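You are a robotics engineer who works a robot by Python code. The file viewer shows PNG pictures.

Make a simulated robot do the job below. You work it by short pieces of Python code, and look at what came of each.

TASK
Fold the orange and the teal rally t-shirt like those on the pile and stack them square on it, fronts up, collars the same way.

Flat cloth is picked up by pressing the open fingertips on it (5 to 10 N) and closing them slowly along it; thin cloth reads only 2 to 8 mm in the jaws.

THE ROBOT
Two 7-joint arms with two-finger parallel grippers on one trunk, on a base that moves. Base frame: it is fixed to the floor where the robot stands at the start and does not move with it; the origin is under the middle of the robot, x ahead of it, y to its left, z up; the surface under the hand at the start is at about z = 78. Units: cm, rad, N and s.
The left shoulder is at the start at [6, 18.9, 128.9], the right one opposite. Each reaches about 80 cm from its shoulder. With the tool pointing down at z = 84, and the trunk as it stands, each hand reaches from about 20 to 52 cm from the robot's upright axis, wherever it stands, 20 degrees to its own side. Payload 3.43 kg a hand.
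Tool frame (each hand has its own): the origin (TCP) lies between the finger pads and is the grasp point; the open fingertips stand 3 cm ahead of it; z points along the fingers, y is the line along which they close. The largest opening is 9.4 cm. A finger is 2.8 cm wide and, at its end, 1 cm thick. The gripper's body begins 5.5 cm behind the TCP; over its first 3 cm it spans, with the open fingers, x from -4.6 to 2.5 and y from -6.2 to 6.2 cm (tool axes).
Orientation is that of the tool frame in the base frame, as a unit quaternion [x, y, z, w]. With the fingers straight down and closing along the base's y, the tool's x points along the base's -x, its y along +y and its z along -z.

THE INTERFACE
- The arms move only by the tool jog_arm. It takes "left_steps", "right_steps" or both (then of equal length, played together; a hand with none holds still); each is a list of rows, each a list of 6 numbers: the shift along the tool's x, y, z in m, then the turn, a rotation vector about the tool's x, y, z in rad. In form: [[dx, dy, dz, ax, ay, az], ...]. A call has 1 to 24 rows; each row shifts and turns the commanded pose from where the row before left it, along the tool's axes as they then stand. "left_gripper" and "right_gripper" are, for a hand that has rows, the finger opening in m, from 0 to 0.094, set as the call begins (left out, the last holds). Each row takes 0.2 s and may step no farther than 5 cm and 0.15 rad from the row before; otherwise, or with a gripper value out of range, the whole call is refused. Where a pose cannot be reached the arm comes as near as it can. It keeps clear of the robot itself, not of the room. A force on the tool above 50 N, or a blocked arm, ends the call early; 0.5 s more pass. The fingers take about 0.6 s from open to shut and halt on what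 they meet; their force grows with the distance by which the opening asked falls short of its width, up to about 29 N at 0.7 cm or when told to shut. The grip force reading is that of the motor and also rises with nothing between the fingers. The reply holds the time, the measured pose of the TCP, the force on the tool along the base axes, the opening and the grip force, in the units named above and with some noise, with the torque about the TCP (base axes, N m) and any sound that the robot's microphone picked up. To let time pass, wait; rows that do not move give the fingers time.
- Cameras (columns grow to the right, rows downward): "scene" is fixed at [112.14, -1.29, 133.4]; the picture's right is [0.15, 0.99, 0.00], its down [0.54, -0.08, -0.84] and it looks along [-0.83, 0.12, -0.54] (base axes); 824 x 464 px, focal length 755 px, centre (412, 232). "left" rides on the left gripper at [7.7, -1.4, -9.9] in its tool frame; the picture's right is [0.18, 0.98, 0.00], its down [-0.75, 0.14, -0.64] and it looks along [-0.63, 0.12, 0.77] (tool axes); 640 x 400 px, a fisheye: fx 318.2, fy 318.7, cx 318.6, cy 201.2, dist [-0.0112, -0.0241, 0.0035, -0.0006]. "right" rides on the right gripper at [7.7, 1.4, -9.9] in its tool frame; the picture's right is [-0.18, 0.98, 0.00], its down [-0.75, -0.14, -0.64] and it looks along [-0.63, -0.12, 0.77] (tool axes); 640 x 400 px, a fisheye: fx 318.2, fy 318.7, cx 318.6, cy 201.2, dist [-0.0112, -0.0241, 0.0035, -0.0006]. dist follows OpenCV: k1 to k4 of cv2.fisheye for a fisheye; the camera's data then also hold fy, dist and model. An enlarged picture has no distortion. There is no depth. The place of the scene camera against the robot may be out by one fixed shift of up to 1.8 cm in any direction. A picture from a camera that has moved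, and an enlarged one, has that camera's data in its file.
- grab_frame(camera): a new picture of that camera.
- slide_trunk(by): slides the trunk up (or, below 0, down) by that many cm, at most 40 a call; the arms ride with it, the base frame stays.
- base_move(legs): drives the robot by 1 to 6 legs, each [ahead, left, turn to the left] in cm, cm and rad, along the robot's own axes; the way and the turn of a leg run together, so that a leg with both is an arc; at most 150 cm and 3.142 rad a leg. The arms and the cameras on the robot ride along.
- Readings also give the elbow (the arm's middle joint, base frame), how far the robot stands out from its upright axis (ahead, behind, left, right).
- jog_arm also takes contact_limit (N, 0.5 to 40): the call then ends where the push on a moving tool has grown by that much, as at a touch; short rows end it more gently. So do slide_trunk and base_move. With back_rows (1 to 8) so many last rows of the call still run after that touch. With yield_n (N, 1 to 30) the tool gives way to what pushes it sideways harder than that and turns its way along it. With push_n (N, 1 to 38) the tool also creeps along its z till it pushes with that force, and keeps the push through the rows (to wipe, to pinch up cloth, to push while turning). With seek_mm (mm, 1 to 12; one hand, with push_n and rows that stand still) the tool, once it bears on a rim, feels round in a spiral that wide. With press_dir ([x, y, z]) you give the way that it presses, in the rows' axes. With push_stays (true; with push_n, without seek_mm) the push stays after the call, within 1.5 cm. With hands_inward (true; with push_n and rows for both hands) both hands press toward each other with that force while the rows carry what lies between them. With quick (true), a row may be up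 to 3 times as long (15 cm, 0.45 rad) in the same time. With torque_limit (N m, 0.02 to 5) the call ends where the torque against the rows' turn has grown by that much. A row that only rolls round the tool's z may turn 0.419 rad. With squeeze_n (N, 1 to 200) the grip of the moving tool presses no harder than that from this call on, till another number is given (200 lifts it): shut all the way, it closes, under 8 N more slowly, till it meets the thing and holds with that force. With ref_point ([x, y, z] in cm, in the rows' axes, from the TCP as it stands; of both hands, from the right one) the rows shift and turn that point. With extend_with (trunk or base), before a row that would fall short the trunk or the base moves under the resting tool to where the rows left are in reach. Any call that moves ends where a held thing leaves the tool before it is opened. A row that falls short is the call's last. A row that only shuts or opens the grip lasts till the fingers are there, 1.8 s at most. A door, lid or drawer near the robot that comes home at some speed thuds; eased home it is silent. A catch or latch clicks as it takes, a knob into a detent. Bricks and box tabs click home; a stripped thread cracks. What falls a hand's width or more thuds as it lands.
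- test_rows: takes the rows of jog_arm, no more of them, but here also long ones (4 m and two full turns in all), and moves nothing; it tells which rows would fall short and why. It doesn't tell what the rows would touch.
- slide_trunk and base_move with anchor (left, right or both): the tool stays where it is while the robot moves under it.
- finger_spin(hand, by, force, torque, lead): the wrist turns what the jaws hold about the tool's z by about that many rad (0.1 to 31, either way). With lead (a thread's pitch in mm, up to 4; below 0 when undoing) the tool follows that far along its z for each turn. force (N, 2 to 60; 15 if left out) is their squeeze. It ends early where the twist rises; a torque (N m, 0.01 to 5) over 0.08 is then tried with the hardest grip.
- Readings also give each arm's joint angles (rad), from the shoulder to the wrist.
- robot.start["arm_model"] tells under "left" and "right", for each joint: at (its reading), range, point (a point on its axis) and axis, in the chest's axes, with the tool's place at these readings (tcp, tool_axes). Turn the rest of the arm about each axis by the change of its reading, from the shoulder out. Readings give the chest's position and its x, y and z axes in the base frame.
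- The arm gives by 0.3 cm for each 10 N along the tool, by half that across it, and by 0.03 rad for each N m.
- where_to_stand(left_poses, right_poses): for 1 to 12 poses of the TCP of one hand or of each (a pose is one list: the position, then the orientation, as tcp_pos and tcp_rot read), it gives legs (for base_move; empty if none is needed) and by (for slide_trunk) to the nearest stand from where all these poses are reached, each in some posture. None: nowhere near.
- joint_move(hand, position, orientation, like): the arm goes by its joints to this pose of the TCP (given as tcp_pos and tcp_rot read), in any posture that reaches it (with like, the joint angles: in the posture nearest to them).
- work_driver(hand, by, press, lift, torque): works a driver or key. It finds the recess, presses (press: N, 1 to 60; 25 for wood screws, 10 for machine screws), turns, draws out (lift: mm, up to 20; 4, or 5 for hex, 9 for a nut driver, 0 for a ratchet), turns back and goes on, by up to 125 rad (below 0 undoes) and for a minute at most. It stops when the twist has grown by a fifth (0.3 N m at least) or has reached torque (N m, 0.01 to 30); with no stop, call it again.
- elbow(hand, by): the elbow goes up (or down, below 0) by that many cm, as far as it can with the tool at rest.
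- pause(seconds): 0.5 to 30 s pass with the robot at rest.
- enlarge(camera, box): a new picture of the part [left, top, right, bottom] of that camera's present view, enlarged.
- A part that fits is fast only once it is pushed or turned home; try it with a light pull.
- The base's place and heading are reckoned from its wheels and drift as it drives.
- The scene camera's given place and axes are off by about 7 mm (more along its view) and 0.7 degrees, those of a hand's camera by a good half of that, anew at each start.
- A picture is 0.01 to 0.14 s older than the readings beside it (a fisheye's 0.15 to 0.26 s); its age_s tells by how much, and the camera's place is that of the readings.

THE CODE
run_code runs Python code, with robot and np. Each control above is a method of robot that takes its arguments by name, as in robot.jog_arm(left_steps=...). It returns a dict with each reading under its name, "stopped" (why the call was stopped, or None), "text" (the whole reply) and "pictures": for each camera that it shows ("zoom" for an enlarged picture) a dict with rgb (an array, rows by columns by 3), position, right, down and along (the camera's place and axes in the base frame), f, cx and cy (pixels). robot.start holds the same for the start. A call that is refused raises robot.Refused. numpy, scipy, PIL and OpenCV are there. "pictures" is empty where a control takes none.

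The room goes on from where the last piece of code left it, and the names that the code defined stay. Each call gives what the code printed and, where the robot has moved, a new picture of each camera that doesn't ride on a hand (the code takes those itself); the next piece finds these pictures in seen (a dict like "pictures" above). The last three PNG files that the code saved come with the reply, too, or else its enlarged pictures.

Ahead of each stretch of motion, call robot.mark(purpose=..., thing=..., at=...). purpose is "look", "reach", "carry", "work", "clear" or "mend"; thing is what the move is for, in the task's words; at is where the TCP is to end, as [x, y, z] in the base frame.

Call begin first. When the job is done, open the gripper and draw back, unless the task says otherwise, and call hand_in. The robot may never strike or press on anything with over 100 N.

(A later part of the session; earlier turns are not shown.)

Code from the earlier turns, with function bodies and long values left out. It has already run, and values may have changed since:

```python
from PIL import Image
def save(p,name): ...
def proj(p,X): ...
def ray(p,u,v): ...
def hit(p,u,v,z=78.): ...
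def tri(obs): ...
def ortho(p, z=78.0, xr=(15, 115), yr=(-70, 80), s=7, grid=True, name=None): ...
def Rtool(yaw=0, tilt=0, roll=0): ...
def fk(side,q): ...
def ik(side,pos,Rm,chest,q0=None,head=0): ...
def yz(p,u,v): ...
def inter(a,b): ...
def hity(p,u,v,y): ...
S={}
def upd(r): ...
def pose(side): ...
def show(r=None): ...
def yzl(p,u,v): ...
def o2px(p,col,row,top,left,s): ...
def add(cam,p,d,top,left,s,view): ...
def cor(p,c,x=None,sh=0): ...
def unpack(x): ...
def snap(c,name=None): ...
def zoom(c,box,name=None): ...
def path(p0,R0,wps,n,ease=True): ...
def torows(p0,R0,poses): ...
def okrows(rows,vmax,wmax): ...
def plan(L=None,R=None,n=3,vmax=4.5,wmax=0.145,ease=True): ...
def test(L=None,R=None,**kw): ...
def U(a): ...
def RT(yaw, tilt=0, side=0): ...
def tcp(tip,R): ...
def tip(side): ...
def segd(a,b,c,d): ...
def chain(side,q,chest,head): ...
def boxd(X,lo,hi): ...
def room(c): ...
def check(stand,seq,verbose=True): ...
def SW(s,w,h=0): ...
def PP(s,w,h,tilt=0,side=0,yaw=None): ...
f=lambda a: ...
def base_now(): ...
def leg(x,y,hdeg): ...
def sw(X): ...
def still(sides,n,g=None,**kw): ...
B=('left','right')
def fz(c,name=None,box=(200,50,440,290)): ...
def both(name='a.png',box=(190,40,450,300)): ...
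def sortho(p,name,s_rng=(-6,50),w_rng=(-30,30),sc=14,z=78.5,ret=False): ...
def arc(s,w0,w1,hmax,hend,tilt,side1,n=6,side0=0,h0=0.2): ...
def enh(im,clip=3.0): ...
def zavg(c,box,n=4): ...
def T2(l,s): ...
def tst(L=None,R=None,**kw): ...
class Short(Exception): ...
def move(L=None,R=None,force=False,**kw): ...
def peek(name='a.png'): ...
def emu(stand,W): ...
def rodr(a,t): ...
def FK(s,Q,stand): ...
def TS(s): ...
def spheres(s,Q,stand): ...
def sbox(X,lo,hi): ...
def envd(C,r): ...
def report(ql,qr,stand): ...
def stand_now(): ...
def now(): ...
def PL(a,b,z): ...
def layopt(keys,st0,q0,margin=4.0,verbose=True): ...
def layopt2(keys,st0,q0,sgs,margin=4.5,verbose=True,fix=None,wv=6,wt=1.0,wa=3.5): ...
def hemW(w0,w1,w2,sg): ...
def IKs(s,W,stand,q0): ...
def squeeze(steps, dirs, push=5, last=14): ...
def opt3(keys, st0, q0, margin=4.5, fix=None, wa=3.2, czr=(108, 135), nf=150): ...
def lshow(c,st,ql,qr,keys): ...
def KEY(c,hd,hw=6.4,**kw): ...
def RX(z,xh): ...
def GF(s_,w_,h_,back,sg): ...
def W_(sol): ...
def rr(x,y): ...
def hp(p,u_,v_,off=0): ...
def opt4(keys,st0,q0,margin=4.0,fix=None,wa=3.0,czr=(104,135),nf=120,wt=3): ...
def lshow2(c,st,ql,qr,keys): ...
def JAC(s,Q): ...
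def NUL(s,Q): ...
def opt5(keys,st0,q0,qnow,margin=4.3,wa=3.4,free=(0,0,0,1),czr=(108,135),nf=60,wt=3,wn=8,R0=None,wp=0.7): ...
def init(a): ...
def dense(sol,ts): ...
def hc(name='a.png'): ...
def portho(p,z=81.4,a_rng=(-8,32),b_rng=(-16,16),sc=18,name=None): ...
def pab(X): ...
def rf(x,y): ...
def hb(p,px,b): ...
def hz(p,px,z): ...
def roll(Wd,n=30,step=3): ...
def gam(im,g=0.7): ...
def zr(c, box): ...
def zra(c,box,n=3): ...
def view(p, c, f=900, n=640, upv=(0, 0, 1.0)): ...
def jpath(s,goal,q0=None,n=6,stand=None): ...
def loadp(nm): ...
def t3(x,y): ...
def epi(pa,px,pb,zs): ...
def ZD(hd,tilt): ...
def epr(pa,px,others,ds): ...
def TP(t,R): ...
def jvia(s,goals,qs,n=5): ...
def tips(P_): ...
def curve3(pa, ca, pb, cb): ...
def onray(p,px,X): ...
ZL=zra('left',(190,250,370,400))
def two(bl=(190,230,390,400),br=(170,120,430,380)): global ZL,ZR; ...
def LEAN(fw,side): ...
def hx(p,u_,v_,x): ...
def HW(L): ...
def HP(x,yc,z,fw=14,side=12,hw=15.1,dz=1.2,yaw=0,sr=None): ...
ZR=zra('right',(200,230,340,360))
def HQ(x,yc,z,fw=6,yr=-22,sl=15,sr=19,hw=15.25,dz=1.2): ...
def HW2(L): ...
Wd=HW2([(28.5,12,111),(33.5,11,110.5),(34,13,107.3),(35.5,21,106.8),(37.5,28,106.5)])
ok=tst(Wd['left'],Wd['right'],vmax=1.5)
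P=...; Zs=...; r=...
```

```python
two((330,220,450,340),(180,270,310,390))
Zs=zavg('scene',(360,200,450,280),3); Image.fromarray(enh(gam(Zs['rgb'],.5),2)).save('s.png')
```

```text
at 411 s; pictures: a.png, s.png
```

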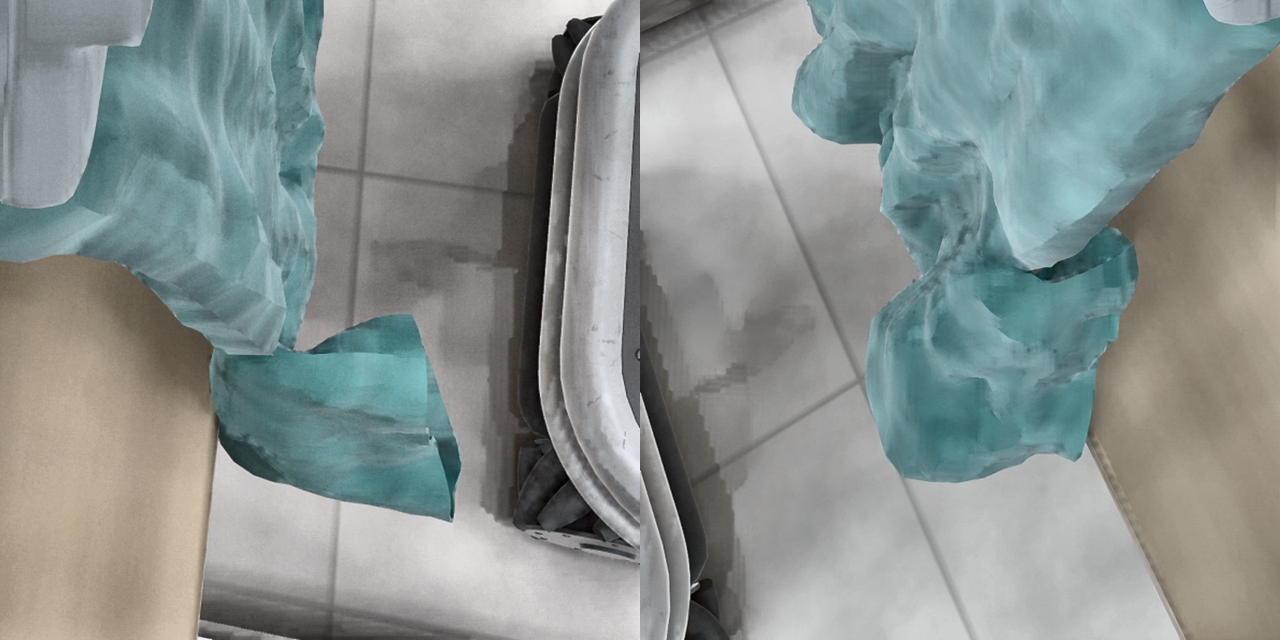

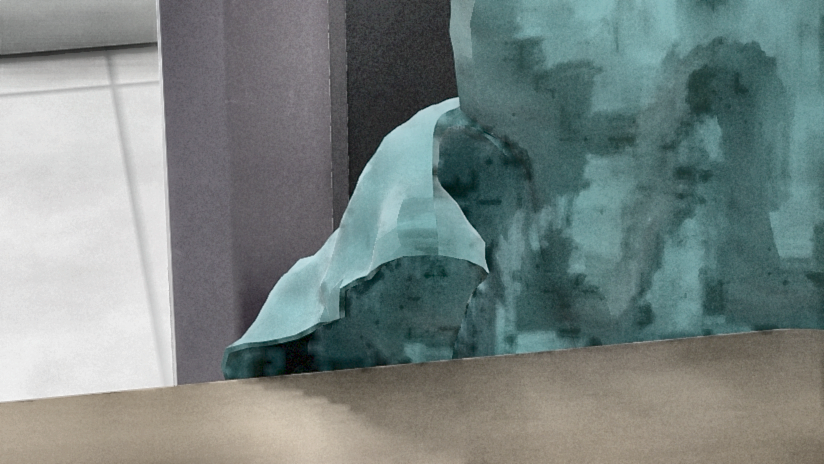

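```python
st=list(stand_now()); st[0]+=13
print([IKs(s,[pose(s)],st,S[s+'_joint angles']) for s in B])
r=upd(robot.base_move(legs=[leg(4,21.3,-2)],anchor='both')); show(r); now(); print([l for l in r['text'].split('\n') if 'reach' in l or 'short' in l])
Wd=HW2([(45,28.5,105.3,8,-15),(53,28.5,101.5,12,-8),(60,28,95.5,16,0),(65,27.5,89.5,22,0)])
Q=roll(Wd,16,4); print(Q['left'][::3].round(2),Q['right'][::3].round(2)); print(tst(Wd['left'],Wd['right'],vmax=1.6))
```

```text
[(array([[-0.02545707, -0.18894301,  0.55371698,  2.17465821, -0.50733299,
         0.57759239, -1.05057769]]), [np.float64(0.0)]), (array([[-0.67765097,  0.04367254,  0.59794108,  1.83604474, -0.44941564,
         0.83016856, -0.20135839]]), [np.float64(0.0)])]
left [ 37.11  42.6  109.89] z [ 0.1   0.26 -0.96] y [0.99 0.   0.1 ] F [0.0, -1.0, 0.1] gap 0.26 g 22.3 elb [16.4, 39.61, 149.9] q [-0.09 -0.19  0.55  2.16 -0.49  0.61 -1.03]
right [ 37.13  13.87 108.75] z [ 0.1  -0.33 -0.94] y [-0.9   0.37 -0.22] F [-0.2, 0.8, -0.5] gap 0.68 g 25.1 elb [19.1, 9.4, 147.59] q [-0.65  0.    0.61  1.86 -0.45  0.83 -0.21]
base [4.11, 21.47, -0.034] chest [4.05, 21.68, 120.22] t 414.6
L glass 6.5 table 17.8 | R table 17.8 shelf 23.8 |  arms 8.2
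[]
left ikerr 0.0 [-0.03  0.79  0.6   1.13 -0.83  0.37 -0.71]
right ikerr 0.0 [-0.38  1.02  0.44  0.95 -0.77  0.62 -0.56]
L glass 6.0 table 17.8 | R table 17.8 shelf 23.1 |  arms 8.4
L glass 6.0 table 17.8 | R table 17.8 shelf 22.5 |  arms 8.5
L glass 6.4 table 17.8 | R table 17.8 line 20.6 |  arms 8.7
L glass 6.8 table 17.3 | R table 16.0 shelf 20.9 |  arms 9.2
[[-0.07 -0.11  0.55  2.09 -0.5   0.59 -1.04]
 [-0.04  0.07  0.53  1.89 -0.5   0.58 -1.06]
 [-0.03  0.25  0.54  1.71 -0.55  0.53 -1.02]
 [-0.03  0.43  0.54  1.53 -0.6   0.49 -0.96]
 [-0.03  0.62  0.55  1.34 -0.68  0.43 -0.87]
 [-0.03  0.79  0.6   1.13 -0.83  0.37 -0.71]] [[-0.61  0.07  0.6   1.8  -0.47  0.83 -0.27]
 [-0.54  0.25  0.56  1.63 -0.5   0.82 -0.42]
 [-0.49  0.43  0.53  1.46 -0.55  0.78 -0.52]
 [-0.44  0.62  0.49  1.29 -0.6   0.74 -0.6 ]
 [-0.41  0.82  0.46  1.13 -0.66  0.69 -0.64]
 [-0.38  1.02  0.44  0.95 -0.77  0.62 -0.56]]
(True, 'every row is in reach')
at 415 s; pictures: scene
```

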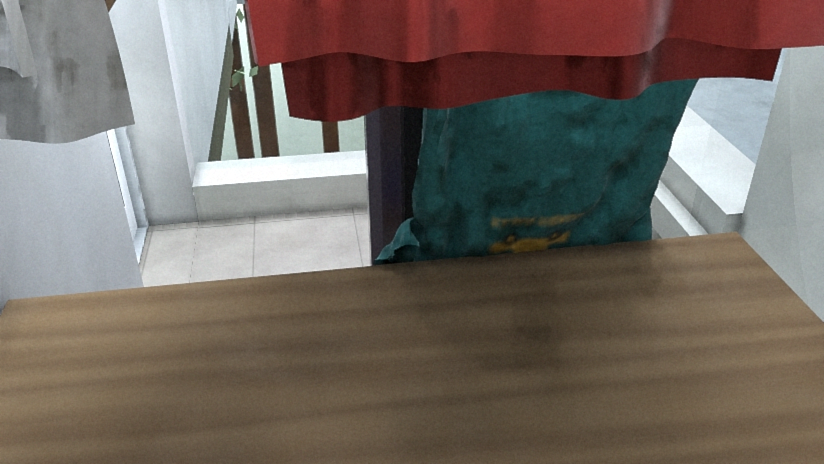

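```python
import inspect
show()
p=snap('scene')
```

```text
left [ 37.11  42.6  109.89] z [ 0.1   0.26 -0.96] y [0.99 0.   0.1 ] F [0.0, -1.0, 0.1] gap 0.26 g 22.3 elb [16.4, 39.61, 149.9] q [-0.09 -0.19  0.55  2.16 -0.49  0.61 -1.03]
right [ 37.13  13.87 108.75] z [ 0.1  -0.33 -0.94] y [-0.9   0.37 -0.22] F [-0.2, 0.8, -0.5] gap 0.68 g 25.1 elb [19.1, 9.4, 147.59] q [-0.65  0.    0.61  1.86 -0.45  0.83 -0.21]
base [4.11, 21.47, -0.034] chest [4.05, 21.68, 120.22] t 414.6
at 415 s; pictures: none, as the robot has not moved
```

```python
from PIL import Image
p=snap('scene','s.png'); hc()
```

```text
at 415 s; pictures: s.png, a.png
```

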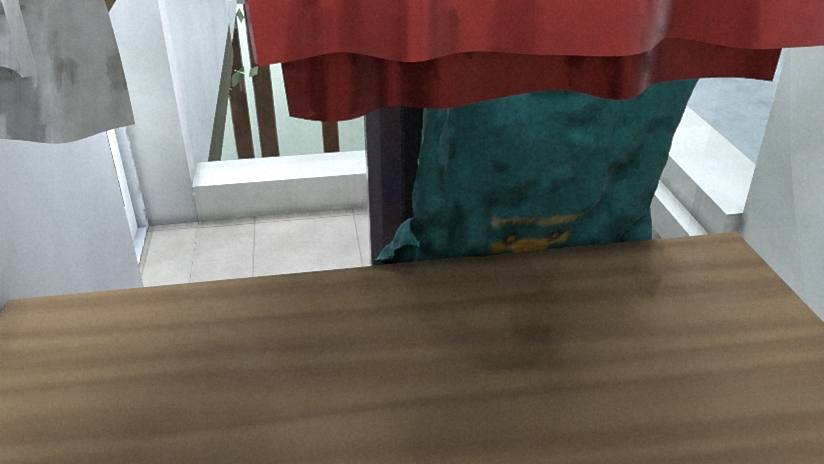

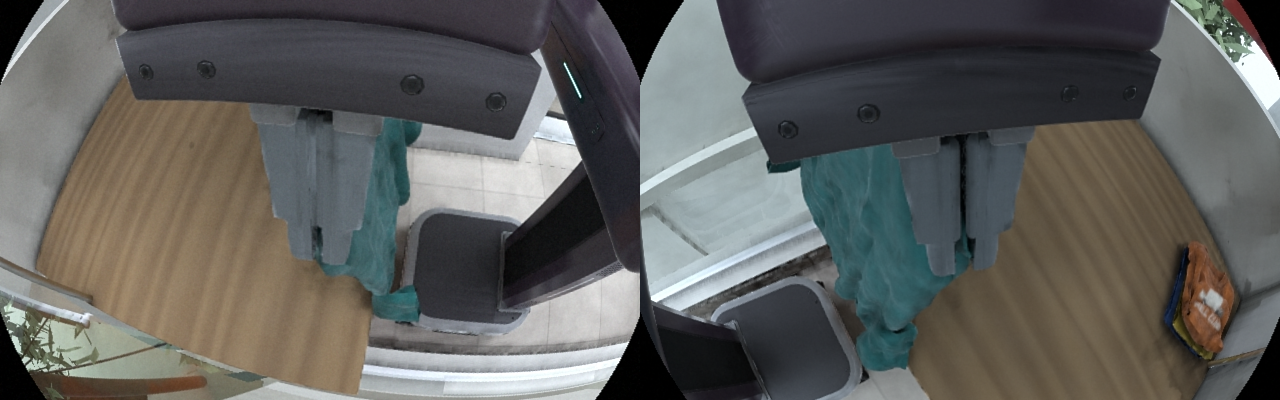

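```python
Wd=HW2([(45,28.5,105.3,8,-15),(53,28.5,101.5,12,-8),(60,28,95.5,16,0),(65,27.5,89.5,22,0)])
robot.mark(purpose='carry',thing='teal rally t-shirt (lay it face down over the table edge)',at=[float(x) for x in Wd['left'][-1][0]])
move(Wd['left'],Wd['right'],vmax=1.6)
show(); p=snap('scene','s.png'); hc()
```

```text
left [63.95 42.01 92.82] z [ 0.36  0.24 -0.9 ] y [ 0.93 -0.    0.37] F [-0.4, -0.9, 0.4] gap 0.26 g 22.4 elb [37.89, 38.29, 132.1] q [-0.04  0.78  0.58  1.18 -0.87  0.36 -0.67]
right [63.97 13.23 91.51] z [ 0.36 -0.3  -0.88] y [-0.93  0.   -0.38] F [-0.3, 1.1, -0.1] gap 0.68 g 25.8 elb [36.9, 12.4, 127.99] q [-0.38  0.98  0.47  0.96 -0.78  0.62 -0.55]
base [4.1, 21.47, -0.034] chest [4.29, 21.65, 120.28] t 422.0
err {'left': (array([ 0.04, -0.02,  0.02]), 0.004), 'right': (array([ 0.04,  0.07, -0.04]), 0.001)}
left [63.95 42.01 92.82] z [ 0.36  0.24 -0.9 ] y [ 0.93 -0.    0.37] F [-0.4, -0.9, 0.4] gap 0.26 g 22.4 elb [37.89, 38.29, 132.1] q [-0.04  0.78  0.58  1.18 -0.87  0.36 -0.67]
right [63.97 13.23 91.51] z [ 0.36 -0.3  -0.88] y [-0.93  0.   -0.38] F [-0.3, 1.1, -0.1] gap 0.68 g 25.8 elb [36.9, 12.4, 127.99] q [-0.38  0.98  0.47  0.96 -0.78  0.62 -0.55]
base [4.1, 21.47, -0.034] chest [4.29, 21.65, 120.28] t 422.0
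at 423 s; pictures: scene, s.png, a.png
```

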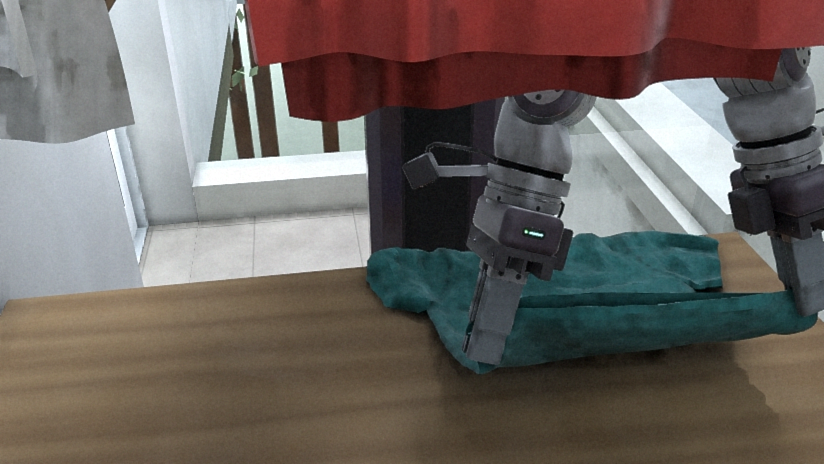

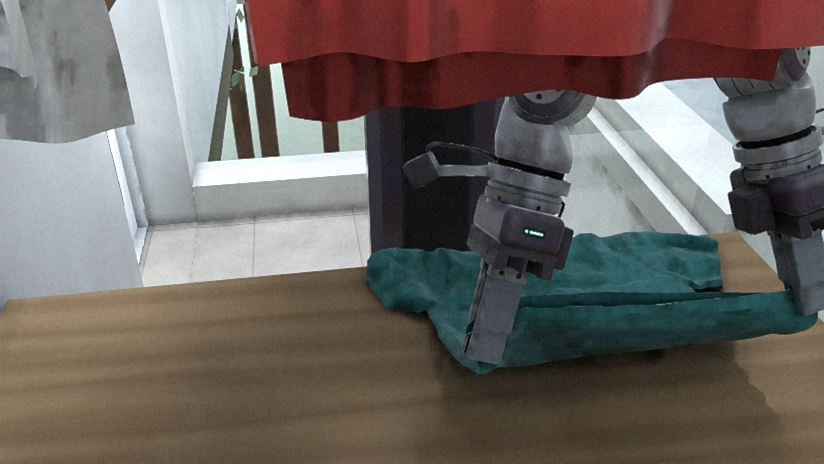

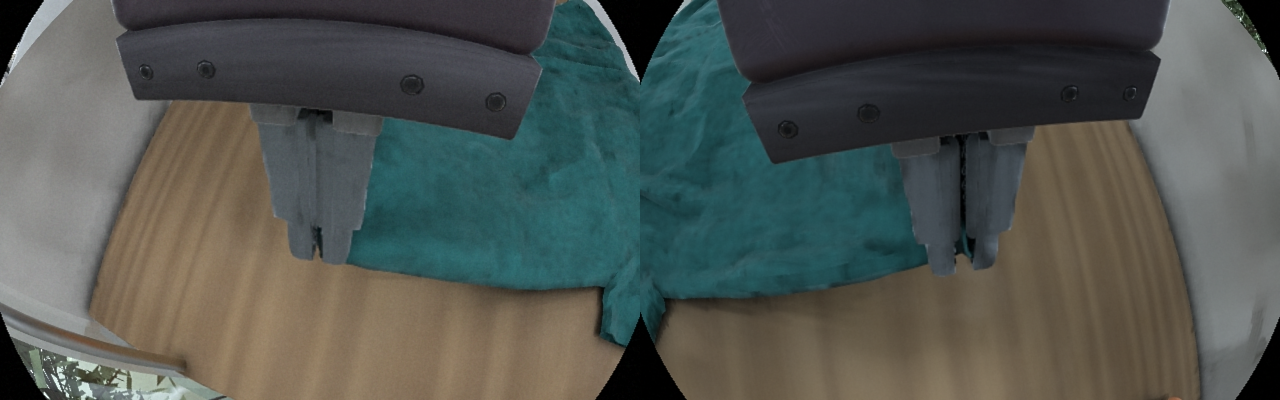

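```python
z1=zavg('scene',(350,215,530,335)); Image.fromarray(gam(z1['rgb']) if callable(gam) else z1['rgb']).save('z1.png')
z2=zavg('scene',(570,205,770,335)); Image.fromarray(gam(z2['rgb'])).save('z2.png')
print(z1['rgb'].shape)
```

```text
(464, 824, 3)
at 424 s; pictures: z1.png, z2.png
```

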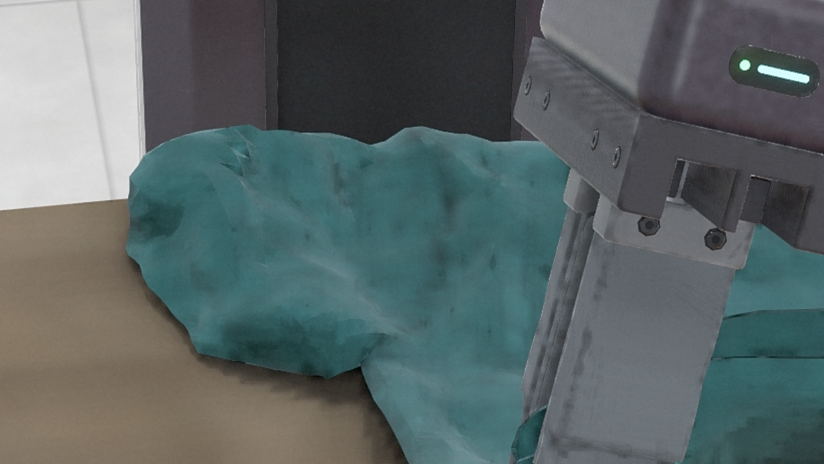

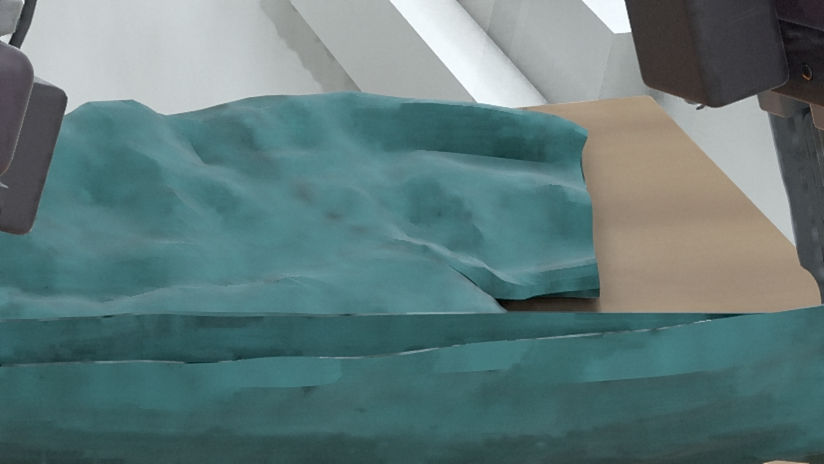

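```python
robot.mark(purpose='carry',thing='teal rally t-shirt (draw it onto the table)',at=[79,41.5,92.8])
r=upd(robot.base_move(legs=[[14,0,0]])); print(r['stopped'])
show(); p=snap('scene','s.png'); hc()
```

```text
None
left [78.04 41.48 92.87] z [ 0.36  0.24 -0.9 ] y [ 0.93 -0.    0.37] F [-0.2, -1.1, 0.5] gap 0.26 g 22.4 elb [52.11, 37.79, 132.1] q [-0.04  0.77  0.58  1.18 -0.87  0.36 -0.67]
right [78.09 12.62 91.56] z [ 0.36 -0.3  -0.88] y [-0.93  0.   -0.38] F [-0.3, 1.2, -0.2] gap 0.68 g 25.5 elb [51.09, 11.9, 128.1] q [-0.38  0.98  0.47  0.96 -0.78  0.62 -0.55]
base [17.73, 20.88, -0.034] chest [18.41, 21.18, 120.29] t 426.4
at 427 s; pictures: scene, s.png, a.png
```

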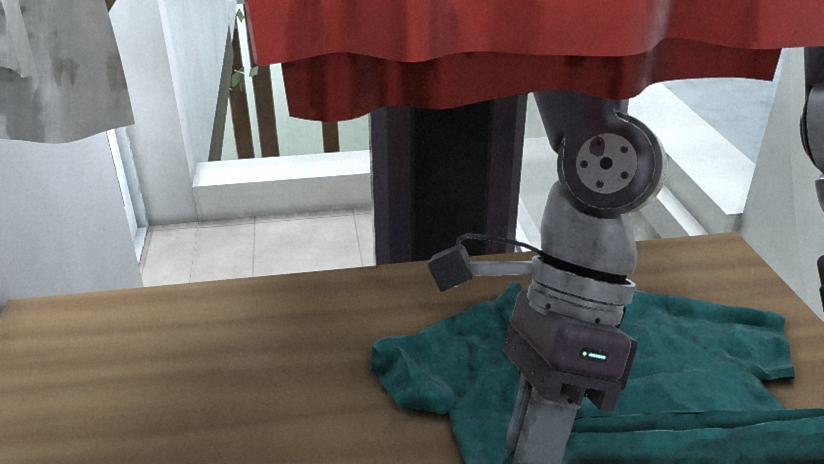

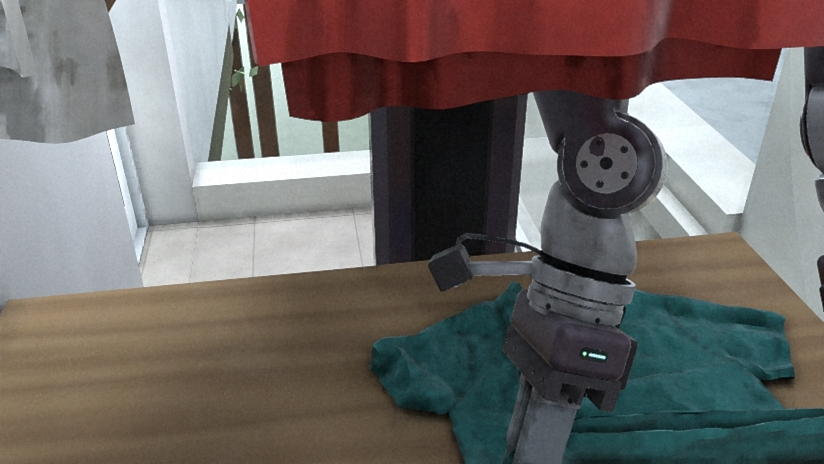

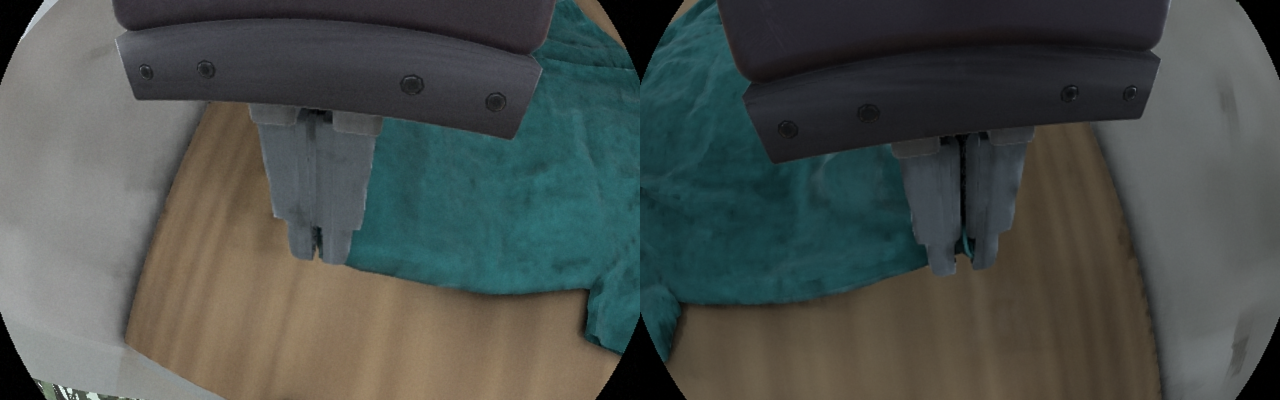

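```python
p=snap('scene'); ortho(p,z=78.8,xr=(30,75),yr=(-5,58),s=14,name='o.png')
z1=zavg('scene',(350,275,530,430)); Image.fromarray(gam(z1['rgb'])).save('z1.png')
z2=zavg('scene',(620,275,820,420)); Image.fromarray(gam(z2['rgb'])).save('z2.png')
print(tips())
```

```text
Traceback (most recent call last):
  File "code203", line 4, in <module>
    print(tips())
          ~~~~^^
TypeError: tips() missing 1 required positional argument: 'P_'
at 427 s; pictures: o.png, z1.png, z2.png
```

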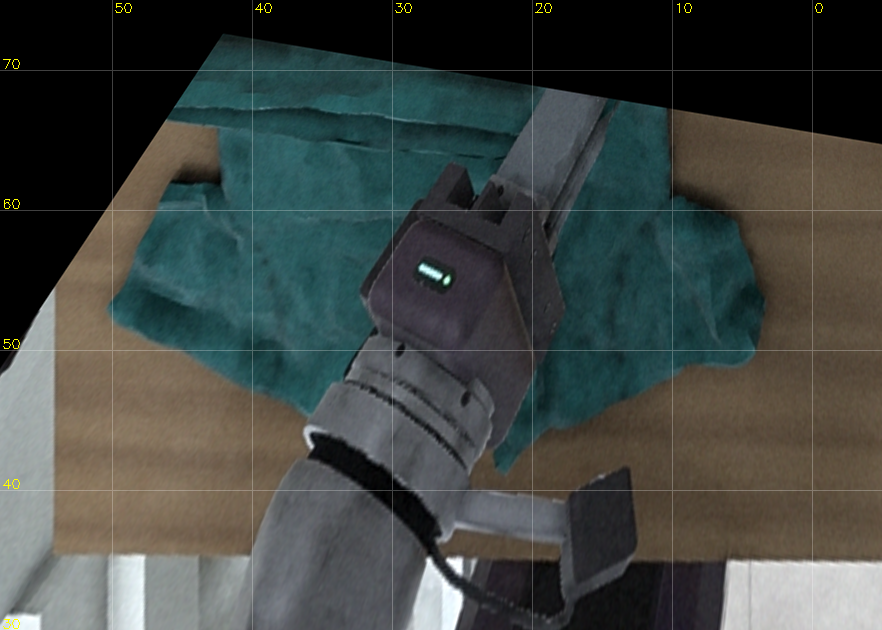

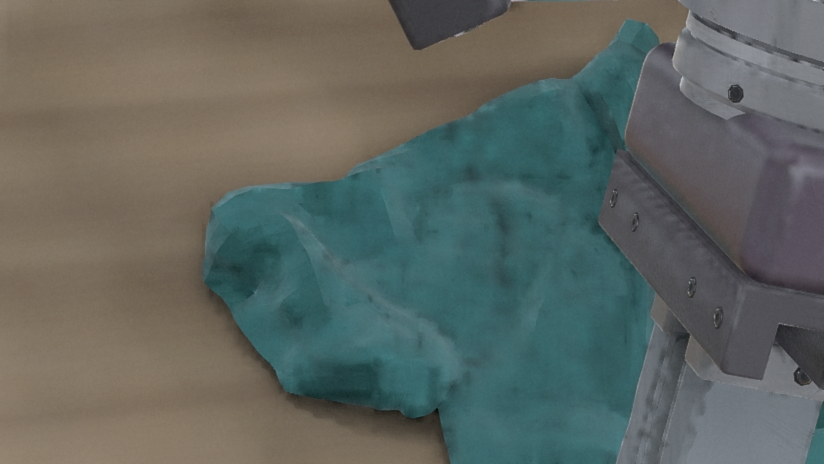

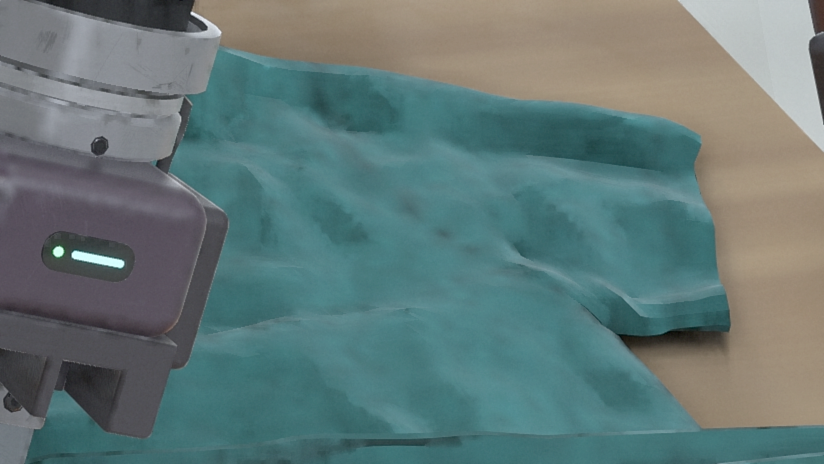

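```python
print(tip('left'),tip('right'))
for fw in (22,16,10):
    Wd=HW2([(81.3,26.8,86,(22+fw)/2,0,15,19,15.25,1.0),(82.8,26.6,82.5,fw,0,15,18,15.3,0.6),(83.3,26.5,80.2,fw,0,15,17,15.4,0.2)])
    print(fw,tst(Wd['left'],Wd['right']))
```

```text
[79.13249209 42.20798969 90.17250264] [79.1617021  11.71001672 88.90983302]
22 (True, 'every row is in reach')
16 (True, 'every row is in reach')
10 (False, 'right hand would fall short: row 3, 4 (row 3: joint 6 at its end (1 is at the shoulder); short by 1.3 cm and 0.035 rad; the last pose is in reach with the trunk moved by -10.0 cm; with extend_with the robot looks for a place from which the rows are in reach)')
at 427 s; pictures: scene
```

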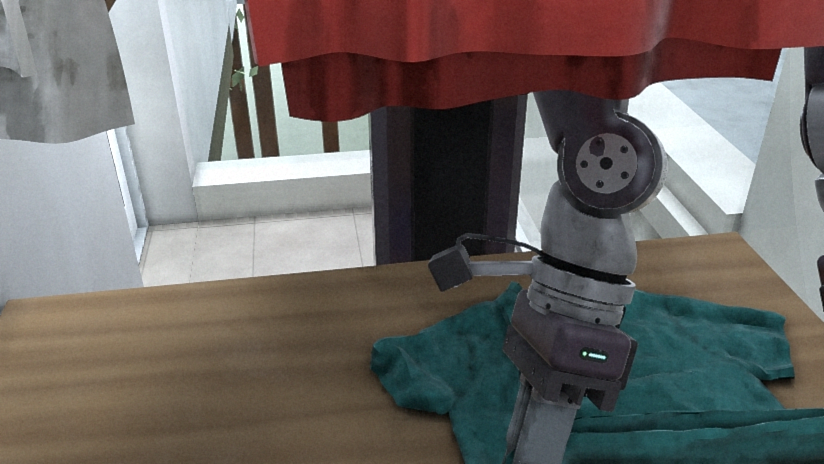

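```python
fw=19
Wd=HW2([(81.2,26.8,86,(22+fw)/2,0,15,19,15.25,1.0),(82.5,26.6,82.5,fw,0,15,18,15.3,0.6),(83.0,26.5,80.3,fw,0,15,17,15.4,0.2)])
Q=roll(Wd,n=12,step=4)
```

```text
left ikerr 0.0 [-0.03  1.31  0.32  0.84 -0.65  0.46 -0.9 ]
right ikerr 0.0 [-0.33  1.54  0.15  0.56 -0.56  0.74 -0.84]
L glass 7.5 line 8.3 | R line 9.4 table 13.4 |  arms 9.0
L glass 7.7 poleL 7.9 | R table 10.7 line 10.9 |  arms 9.2
L poleL 7.3 glass 7.7 | R table 7.7 line 13.1 |  arms 9.9
at 427 s; pictures: none, as the robot has not moved
```

```python
robot.mark(purpose='carry',thing='teal rally t-shirt (lay the hem down)',at=[float(x) for x in Wd['left'][-1][0]])
move(Wd['left'],Wd['right'],vmax=1.3)
print(tip('left'),tip('right'))
p=snap('scene','s.png'); hc()
```

```text
left [82.14 41.2  83.11] z [ 0.32  0.24 -0.92] y [ 0.94 -0.    0.33] F [-0.3, -1.5, 0.6] gap 0.26 g 22.4 elb [55.72, 37.6, 121.41] q [-0.03  1.27  0.33  0.86 -0.67  0.44 -0.88]
right [82.11 11.92 82.88] z [ 0.31 -0.28 -0.91] y [-0.95 -0.   -0.32] F [-0.2, 1.8, 0.0] gap 0.68 g 25.7 elb [53.4, 10.99, 116.7] q [-0.33  1.5   0.17  0.59 -0.57  0.72 -0.83]
base [17.73, 20.88, -0.034] chest [18.47, 21.17, 120.28] t 429.7
err {'left': (array([ 0.09,  0.04, -0.04]), 0.005), 'right': (array([ 0.05, -0.01, -0.04]), 0.004)}
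[83.10101676 41.9294745  80.36330858] [83.04126948 11.09023218 80.15158974]
at 430 s; pictures: scene, s.png, a.png
```

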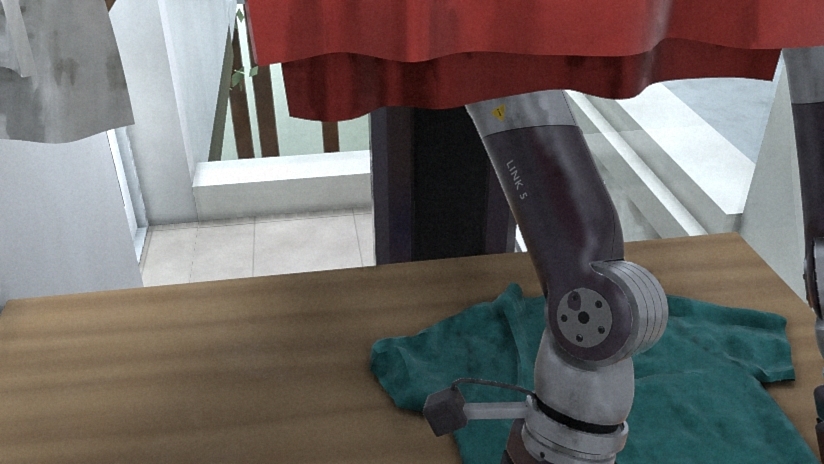

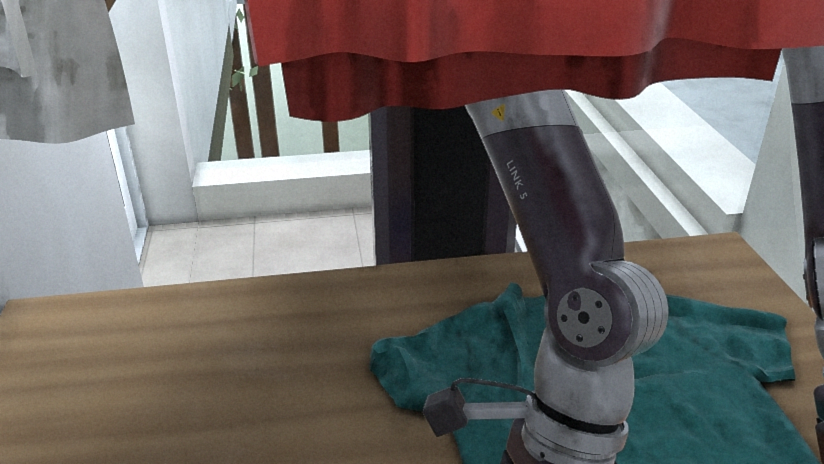

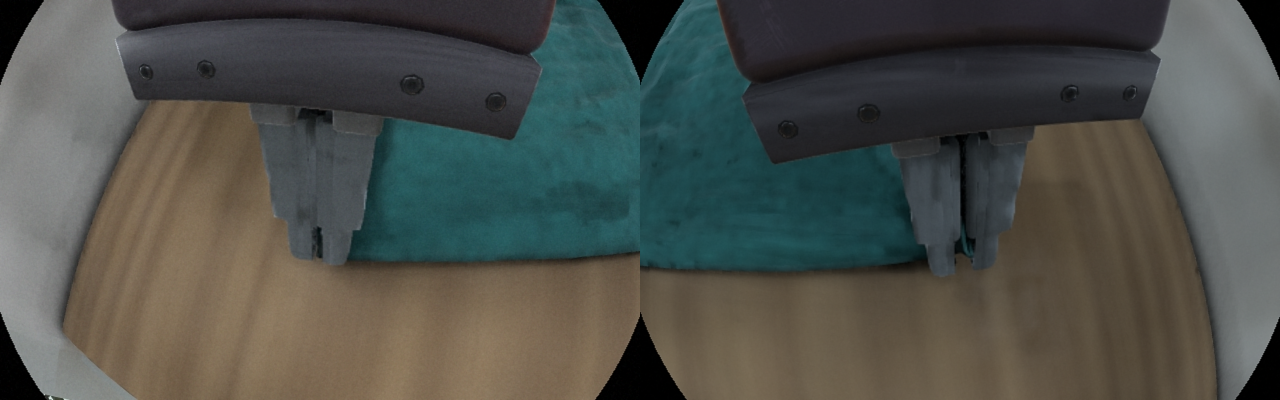

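```python
Wd=HW2([(83.9,26.5,82.2,22,0,15,17,15.5,0.2),(83.9,26.5,86,24,0,12,14,15.6,0),(81.5,26.5,91,22,0,6,8,15.2,0)])
print(tst(Wd['left'],Wd['right']))
robot.mark(purpose='clear',thing='teal rally t-shirt',at=[float(x) for x in Wd['left'][-1][0]])
r=still(B,3,g=3.0)
move(Wd['left'],Wd['right'],vmax=1.6)
p=snap('scene','s.png'); P=hc()
```

```text
(True, 'every row is in reach')
left [80.46 41.4  93.75] z [ 0.37  0.1  -0.92] y [0.93 0.   0.37] F [-0.1, -0.3, 0.4] gap 2.96 g 0.1 elb [53.3, 39.47, 132.7] q [ 0.03  0.89  0.34  1.26 -0.39  0.29 -1.18]
right [80.32 11.6  93.83] z [ 0.37 -0.13 -0.92] y [-0.93  0.   -0.38] F [0.0, 0.6, -0.1] gap 2.96 g 0.1 elb [51.69, 9.12, 130.3] q [-0.28  0.95  0.39  1.03 -0.5   0.47 -0.88]
base [17.73, 20.88, -0.034] chest [18.46, 21.15, 120.27] t 433.6
err {'left': (array([ 0.08, -0.01, -0.02]), 0.005), 'right': (array([-0.07, -0.09,  0.07]), 0.006)}
at 434 s; pictures: scene, s.png, a.png
```

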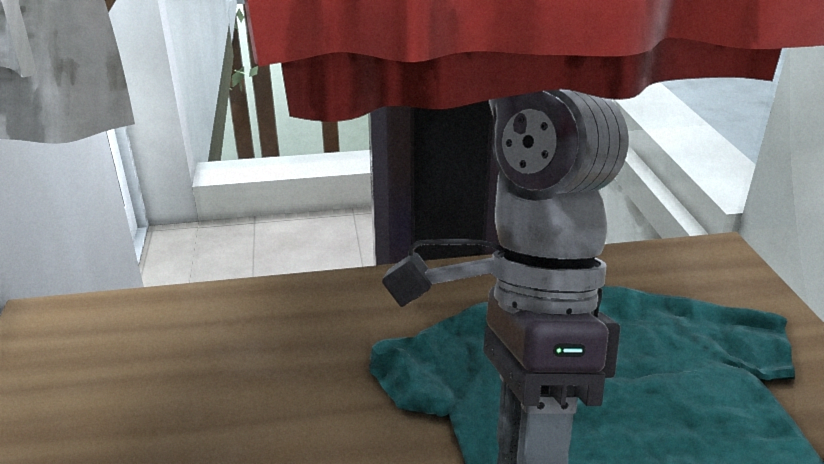

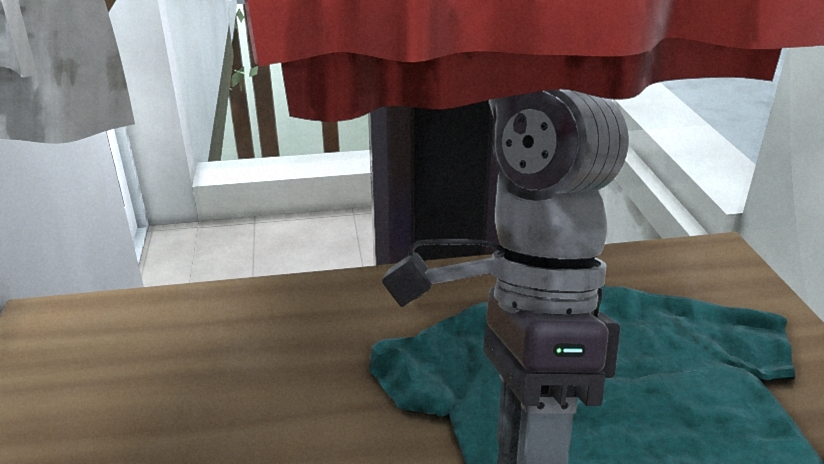

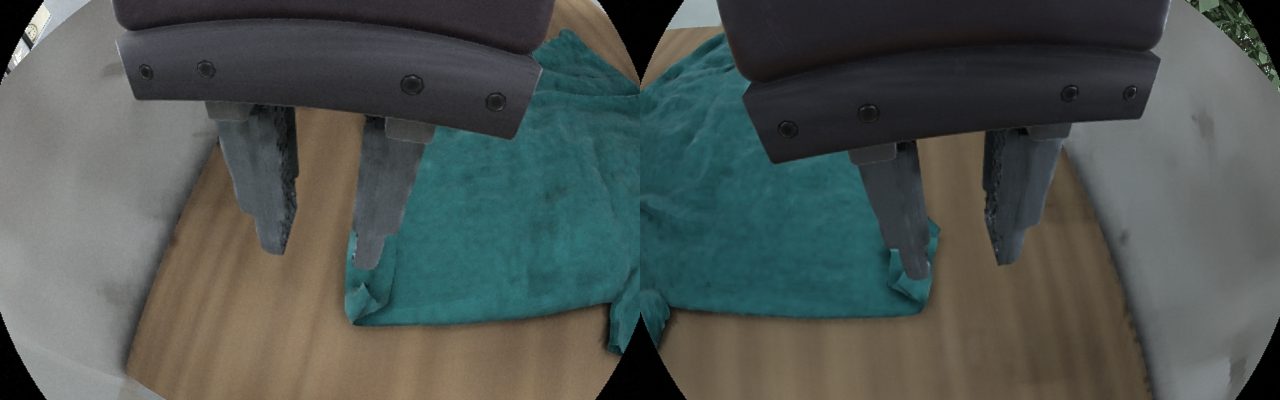

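```python
two((300,200,460,345),(190,190,350,335))
for c in B: ortho(P[c],z=78.6,xr=(40,92),yr=(-3,56),s=13,name=f'o{c}.png')
```

```text
at 434 s; pictures: a.png, oleft.png, oright.png
```

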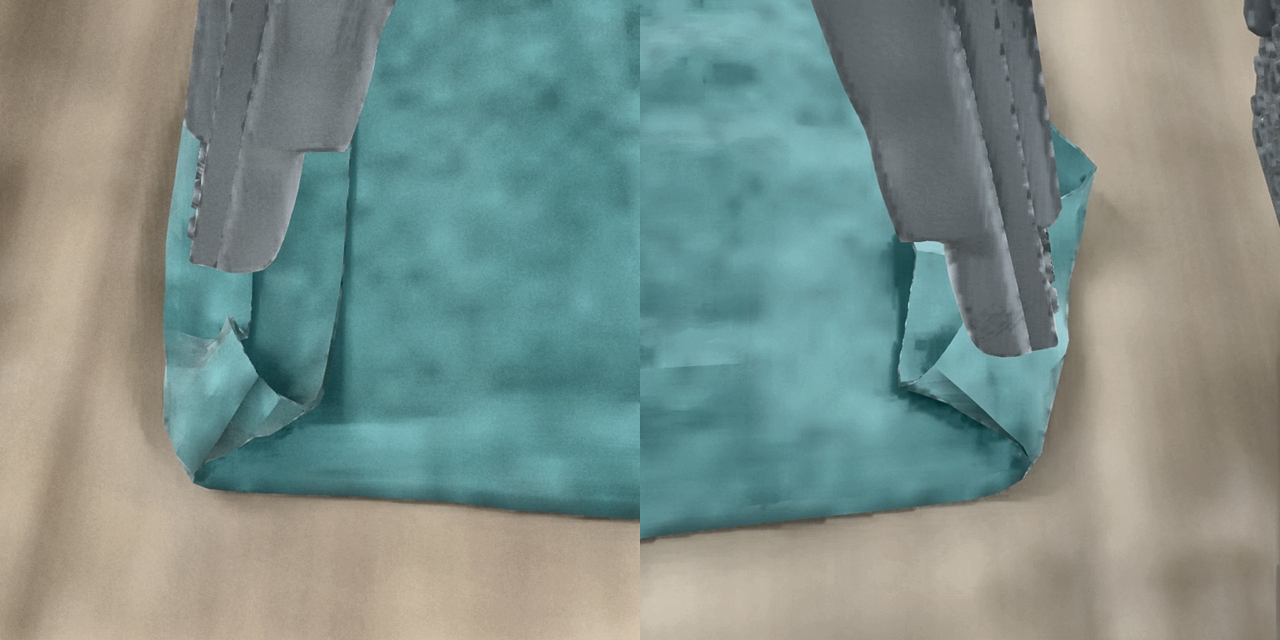

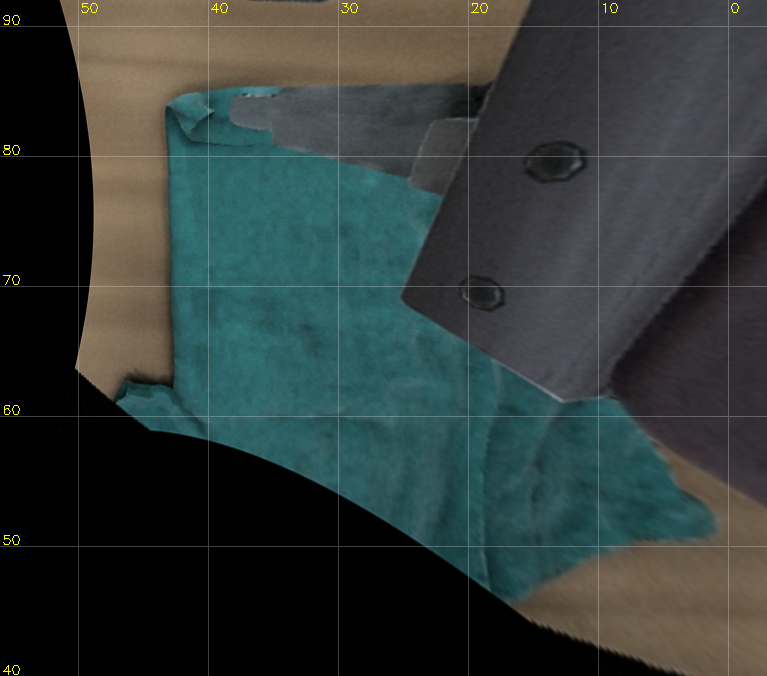

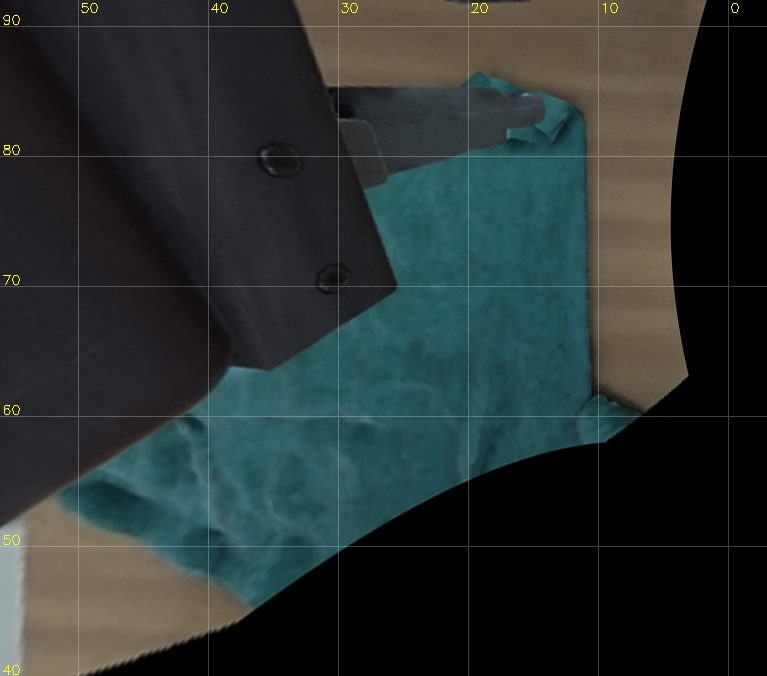

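```python
P0={c:P[c] for c in B}; ZL0,ZR0=ZL,ZR
robot.mark(purpose='mend',thing='teal rally t-shirt (curled hem)',at=[78,35,87])
r=upd(robot.base_move(legs=[[9.5,0,0]],anchor='both')); print(r['stopped'],r['text'][:300])
show()
Wd=HW2([(78.3,26.8,84.5,10,0,0,0,8.5,0)])
Q=roll(Wd,n=9,step=3); print(tst(Wd['left'],Wd['right']))
```

```text
None clock: 436.2
left_tcp_pos: [80.5, 41.38, 93.75]
left_tcp_rot: [0.686, 0.7, 0.17, 0.099]
left_ft_force: [-0.2, -0.1, 0.4]
left_torque: [0.02, 0.0, 0.02]
left_finger_gap: 2.96
left_grip_force: 0.1
left_joint angles: [0.033, 0.422, 0.906, 1.337, -0.864, 0.138, -0.707]
left_elbow: [57.19, 39.31, 135.7]

left [80.5  41.38 93.75] z [ 0.37  0.1  -0.92] y [0.93 0.   0.37] F [-0.2, -0.1, 0.4] gap 2.96 g 0.1 elb [57.19, 39.31, 135.7] q [ 0.03  0.42  0.91  1.34 -0.86  0.14 -0.71]
right [80.3  11.6  93.86] z [ 0.37 -0.13 -0.92] y [-0.93  0.   -0.38] F [-0.1, 0.4, 0.1] gap 2.96 g 0.0 elb [56.3, 9.09, 134.59] q [-0.35  0.55  0.79  1.26 -0.88  0.32 -0.42]
base [27.49, 20.54, -0.039] chest [27.92, 20.86, 120.27] t 436.2
left ikerr 0.0 [-0.06  0.93  0.29  1.63 -0.14  0.12 -1.33]
right ikerr 0.0 [-0.42  0.91  0.48  1.26 -0.2   0.33 -1.  ]
L line 6.0 glass 7.3 | R line 6.1 shelf 10.2 |  arms 13.7
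L line 6.4 glass 9.0 | R line 6.9 shelf 10.2 |  arms 10.4
L line 6.4 glass 10.4 | R line 7.5 shelf 10.2 |  arms 6.8
(True, 'every row is in reach')
at 436 s; pictures: scene
```

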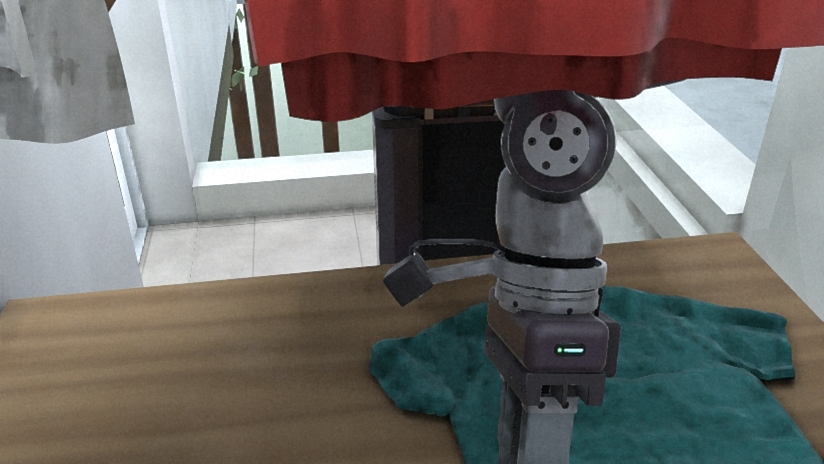

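```python
for sl in (0,3):
    Wd=HW2([(78.0,26.8,84,10,0,sl,0,9.5,0),(78.5,26.8,79.5,9,0,sl,0,9.5,0),(84,26.8,79.5,9,0,sl,0,11,0),(90,26.8,79.8,11,0,sl,0,13.5,0)])
    Q=roll(Wd,n=24,step=4); print(np.array(Q['left'])[:,5].round(2)); print(tst(Wd['left'],Wd['right']))
```

```text
left ikerr 0.0 [ 0.06  1.4   0.03  1.06  0.01  0.46 -1.6 ]
right ikerr 0.0 [-0.26  1.45  0.15  0.71 -0.07  0.64 -1.3 ]
L line 6.9 glass 8.6 | R line 6.9 shelf 10.2 |  arms 11.2
L line 6.7 glass 9.6 | R line 7.9 shelf 10.2 |  arms 8.7
L line 7.4 table 8.7 | R table 8.8 line 9.3 |  arms 8.8
L line 5.9 poleL 7.2 | R line 7.8 table 8.5 |  arms 10.3
L poleL 3.8 line 4.5 | R line 6.4 table 8.5 |  arms 13.2
L poleL 1.9 line 3.7 | R line 6.1 table 8.6 |  arms 16.8
[0.13 0.13 0.12 0.11 0.1  0.09 0.08 0.09 0.09 0.09 0.09 0.09 0.1  0.12
 0.16 0.2  0.24 0.28 0.31 0.34 0.37 0.4  0.43 0.46]
(True, 'every row is in reach')
left ikerr 0.0 [ 0.03  1.35  0.17  0.96 -0.11  0.48 -1.47]
right ikerr 0.0 [-0.26  1.45  0.15  0.71 -0.07  0.64 -1.3 ]
L line 6.9 glass 9.0 | R line 6.9 shelf 10.2 |  arms 10.8
L line 7.1 glass 10.3 | R line 7.9 shelf 10.2 |  arms 8.2
L line 7.9 table 8.7 | R table 8.8 line 9.3 |  arms 8.2
L line 6.3 poleL 7.8 | R line 7.8 table 8.5 |  arms 9.7
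L poleL 4.5 line 4.8 | R line 6.4 table 8.5 |  arms 12.6
L poleL 2.6 line 4.0 | R line 6.1 table 8.6 |  arms 16.2
[0.14 0.15 0.15 0.15 0.15 0.15 0.16 0.16 0.16 0.16 0.16 0.16 0.16 0.18
 0.21 0.24 0.28 0.32 0.34 0.37 0.4  0.42 0.45 0.48]
(True, 'every row is in reach')
at 436 s; pictures: scene
```

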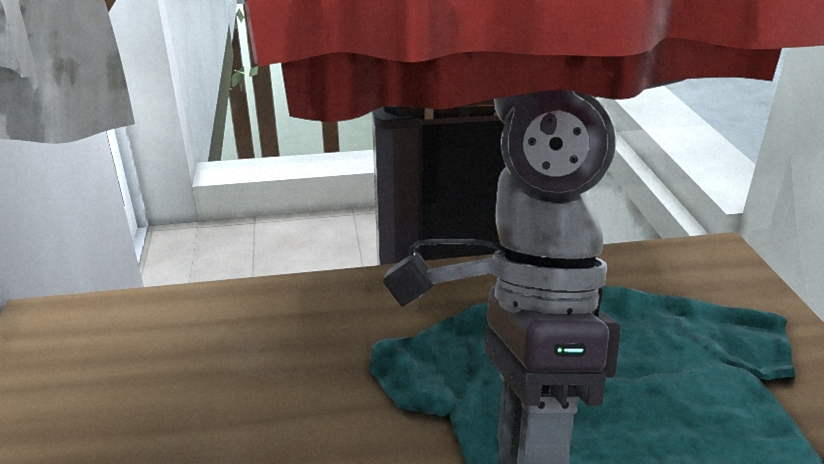

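```python
Wd=HW2([(77.5,26.8,83.5,10,0,3,0,9.5,0)])
robot.mark(purpose='mend',thing='teal rally t-shirt (curled hem)',at=[float(x) for x in Wd['left'][-1][0]])
move(Wd['left'],Wd['right'],gl=0.0,gr=0.0,vmax=1.8)
P=hc('b.png'); two((170,150,400,380),(240,150,470,380))
```

```text
left [77.03 36.18 86.44] z [ 0.17  0.05 -0.98] y [0.98 0.   0.17] F [-0.1, -0.2, 0.4] gap 0.0 g 22.6 elb [62.0, 36.29, 131.98] q [-0.08  0.81  0.52  1.51 -0.52  0.15 -0.95]
right [77.16 17.36 86.39] z [ 0.18 -0.   -0.98] y [-0.98 -0.   -0.18] F [0.0, 0.2, 0.1] gap 0.0 g 22.8 elb [59.8, 12.09, 130.22] q [-0.41  0.91  0.46  1.34 -0.25  0.27 -0.96]
base [27.48, 20.54, -0.039] chest [27.95, 20.86, 120.26] t 438.9
err {'left': (array([ 0.05,  0.03, -0.01]), 0.002), 'right': (array([ 0.18,  0.06, -0.06]), 0.006)}
at 439 s; pictures: scene, b.png, a.png
```

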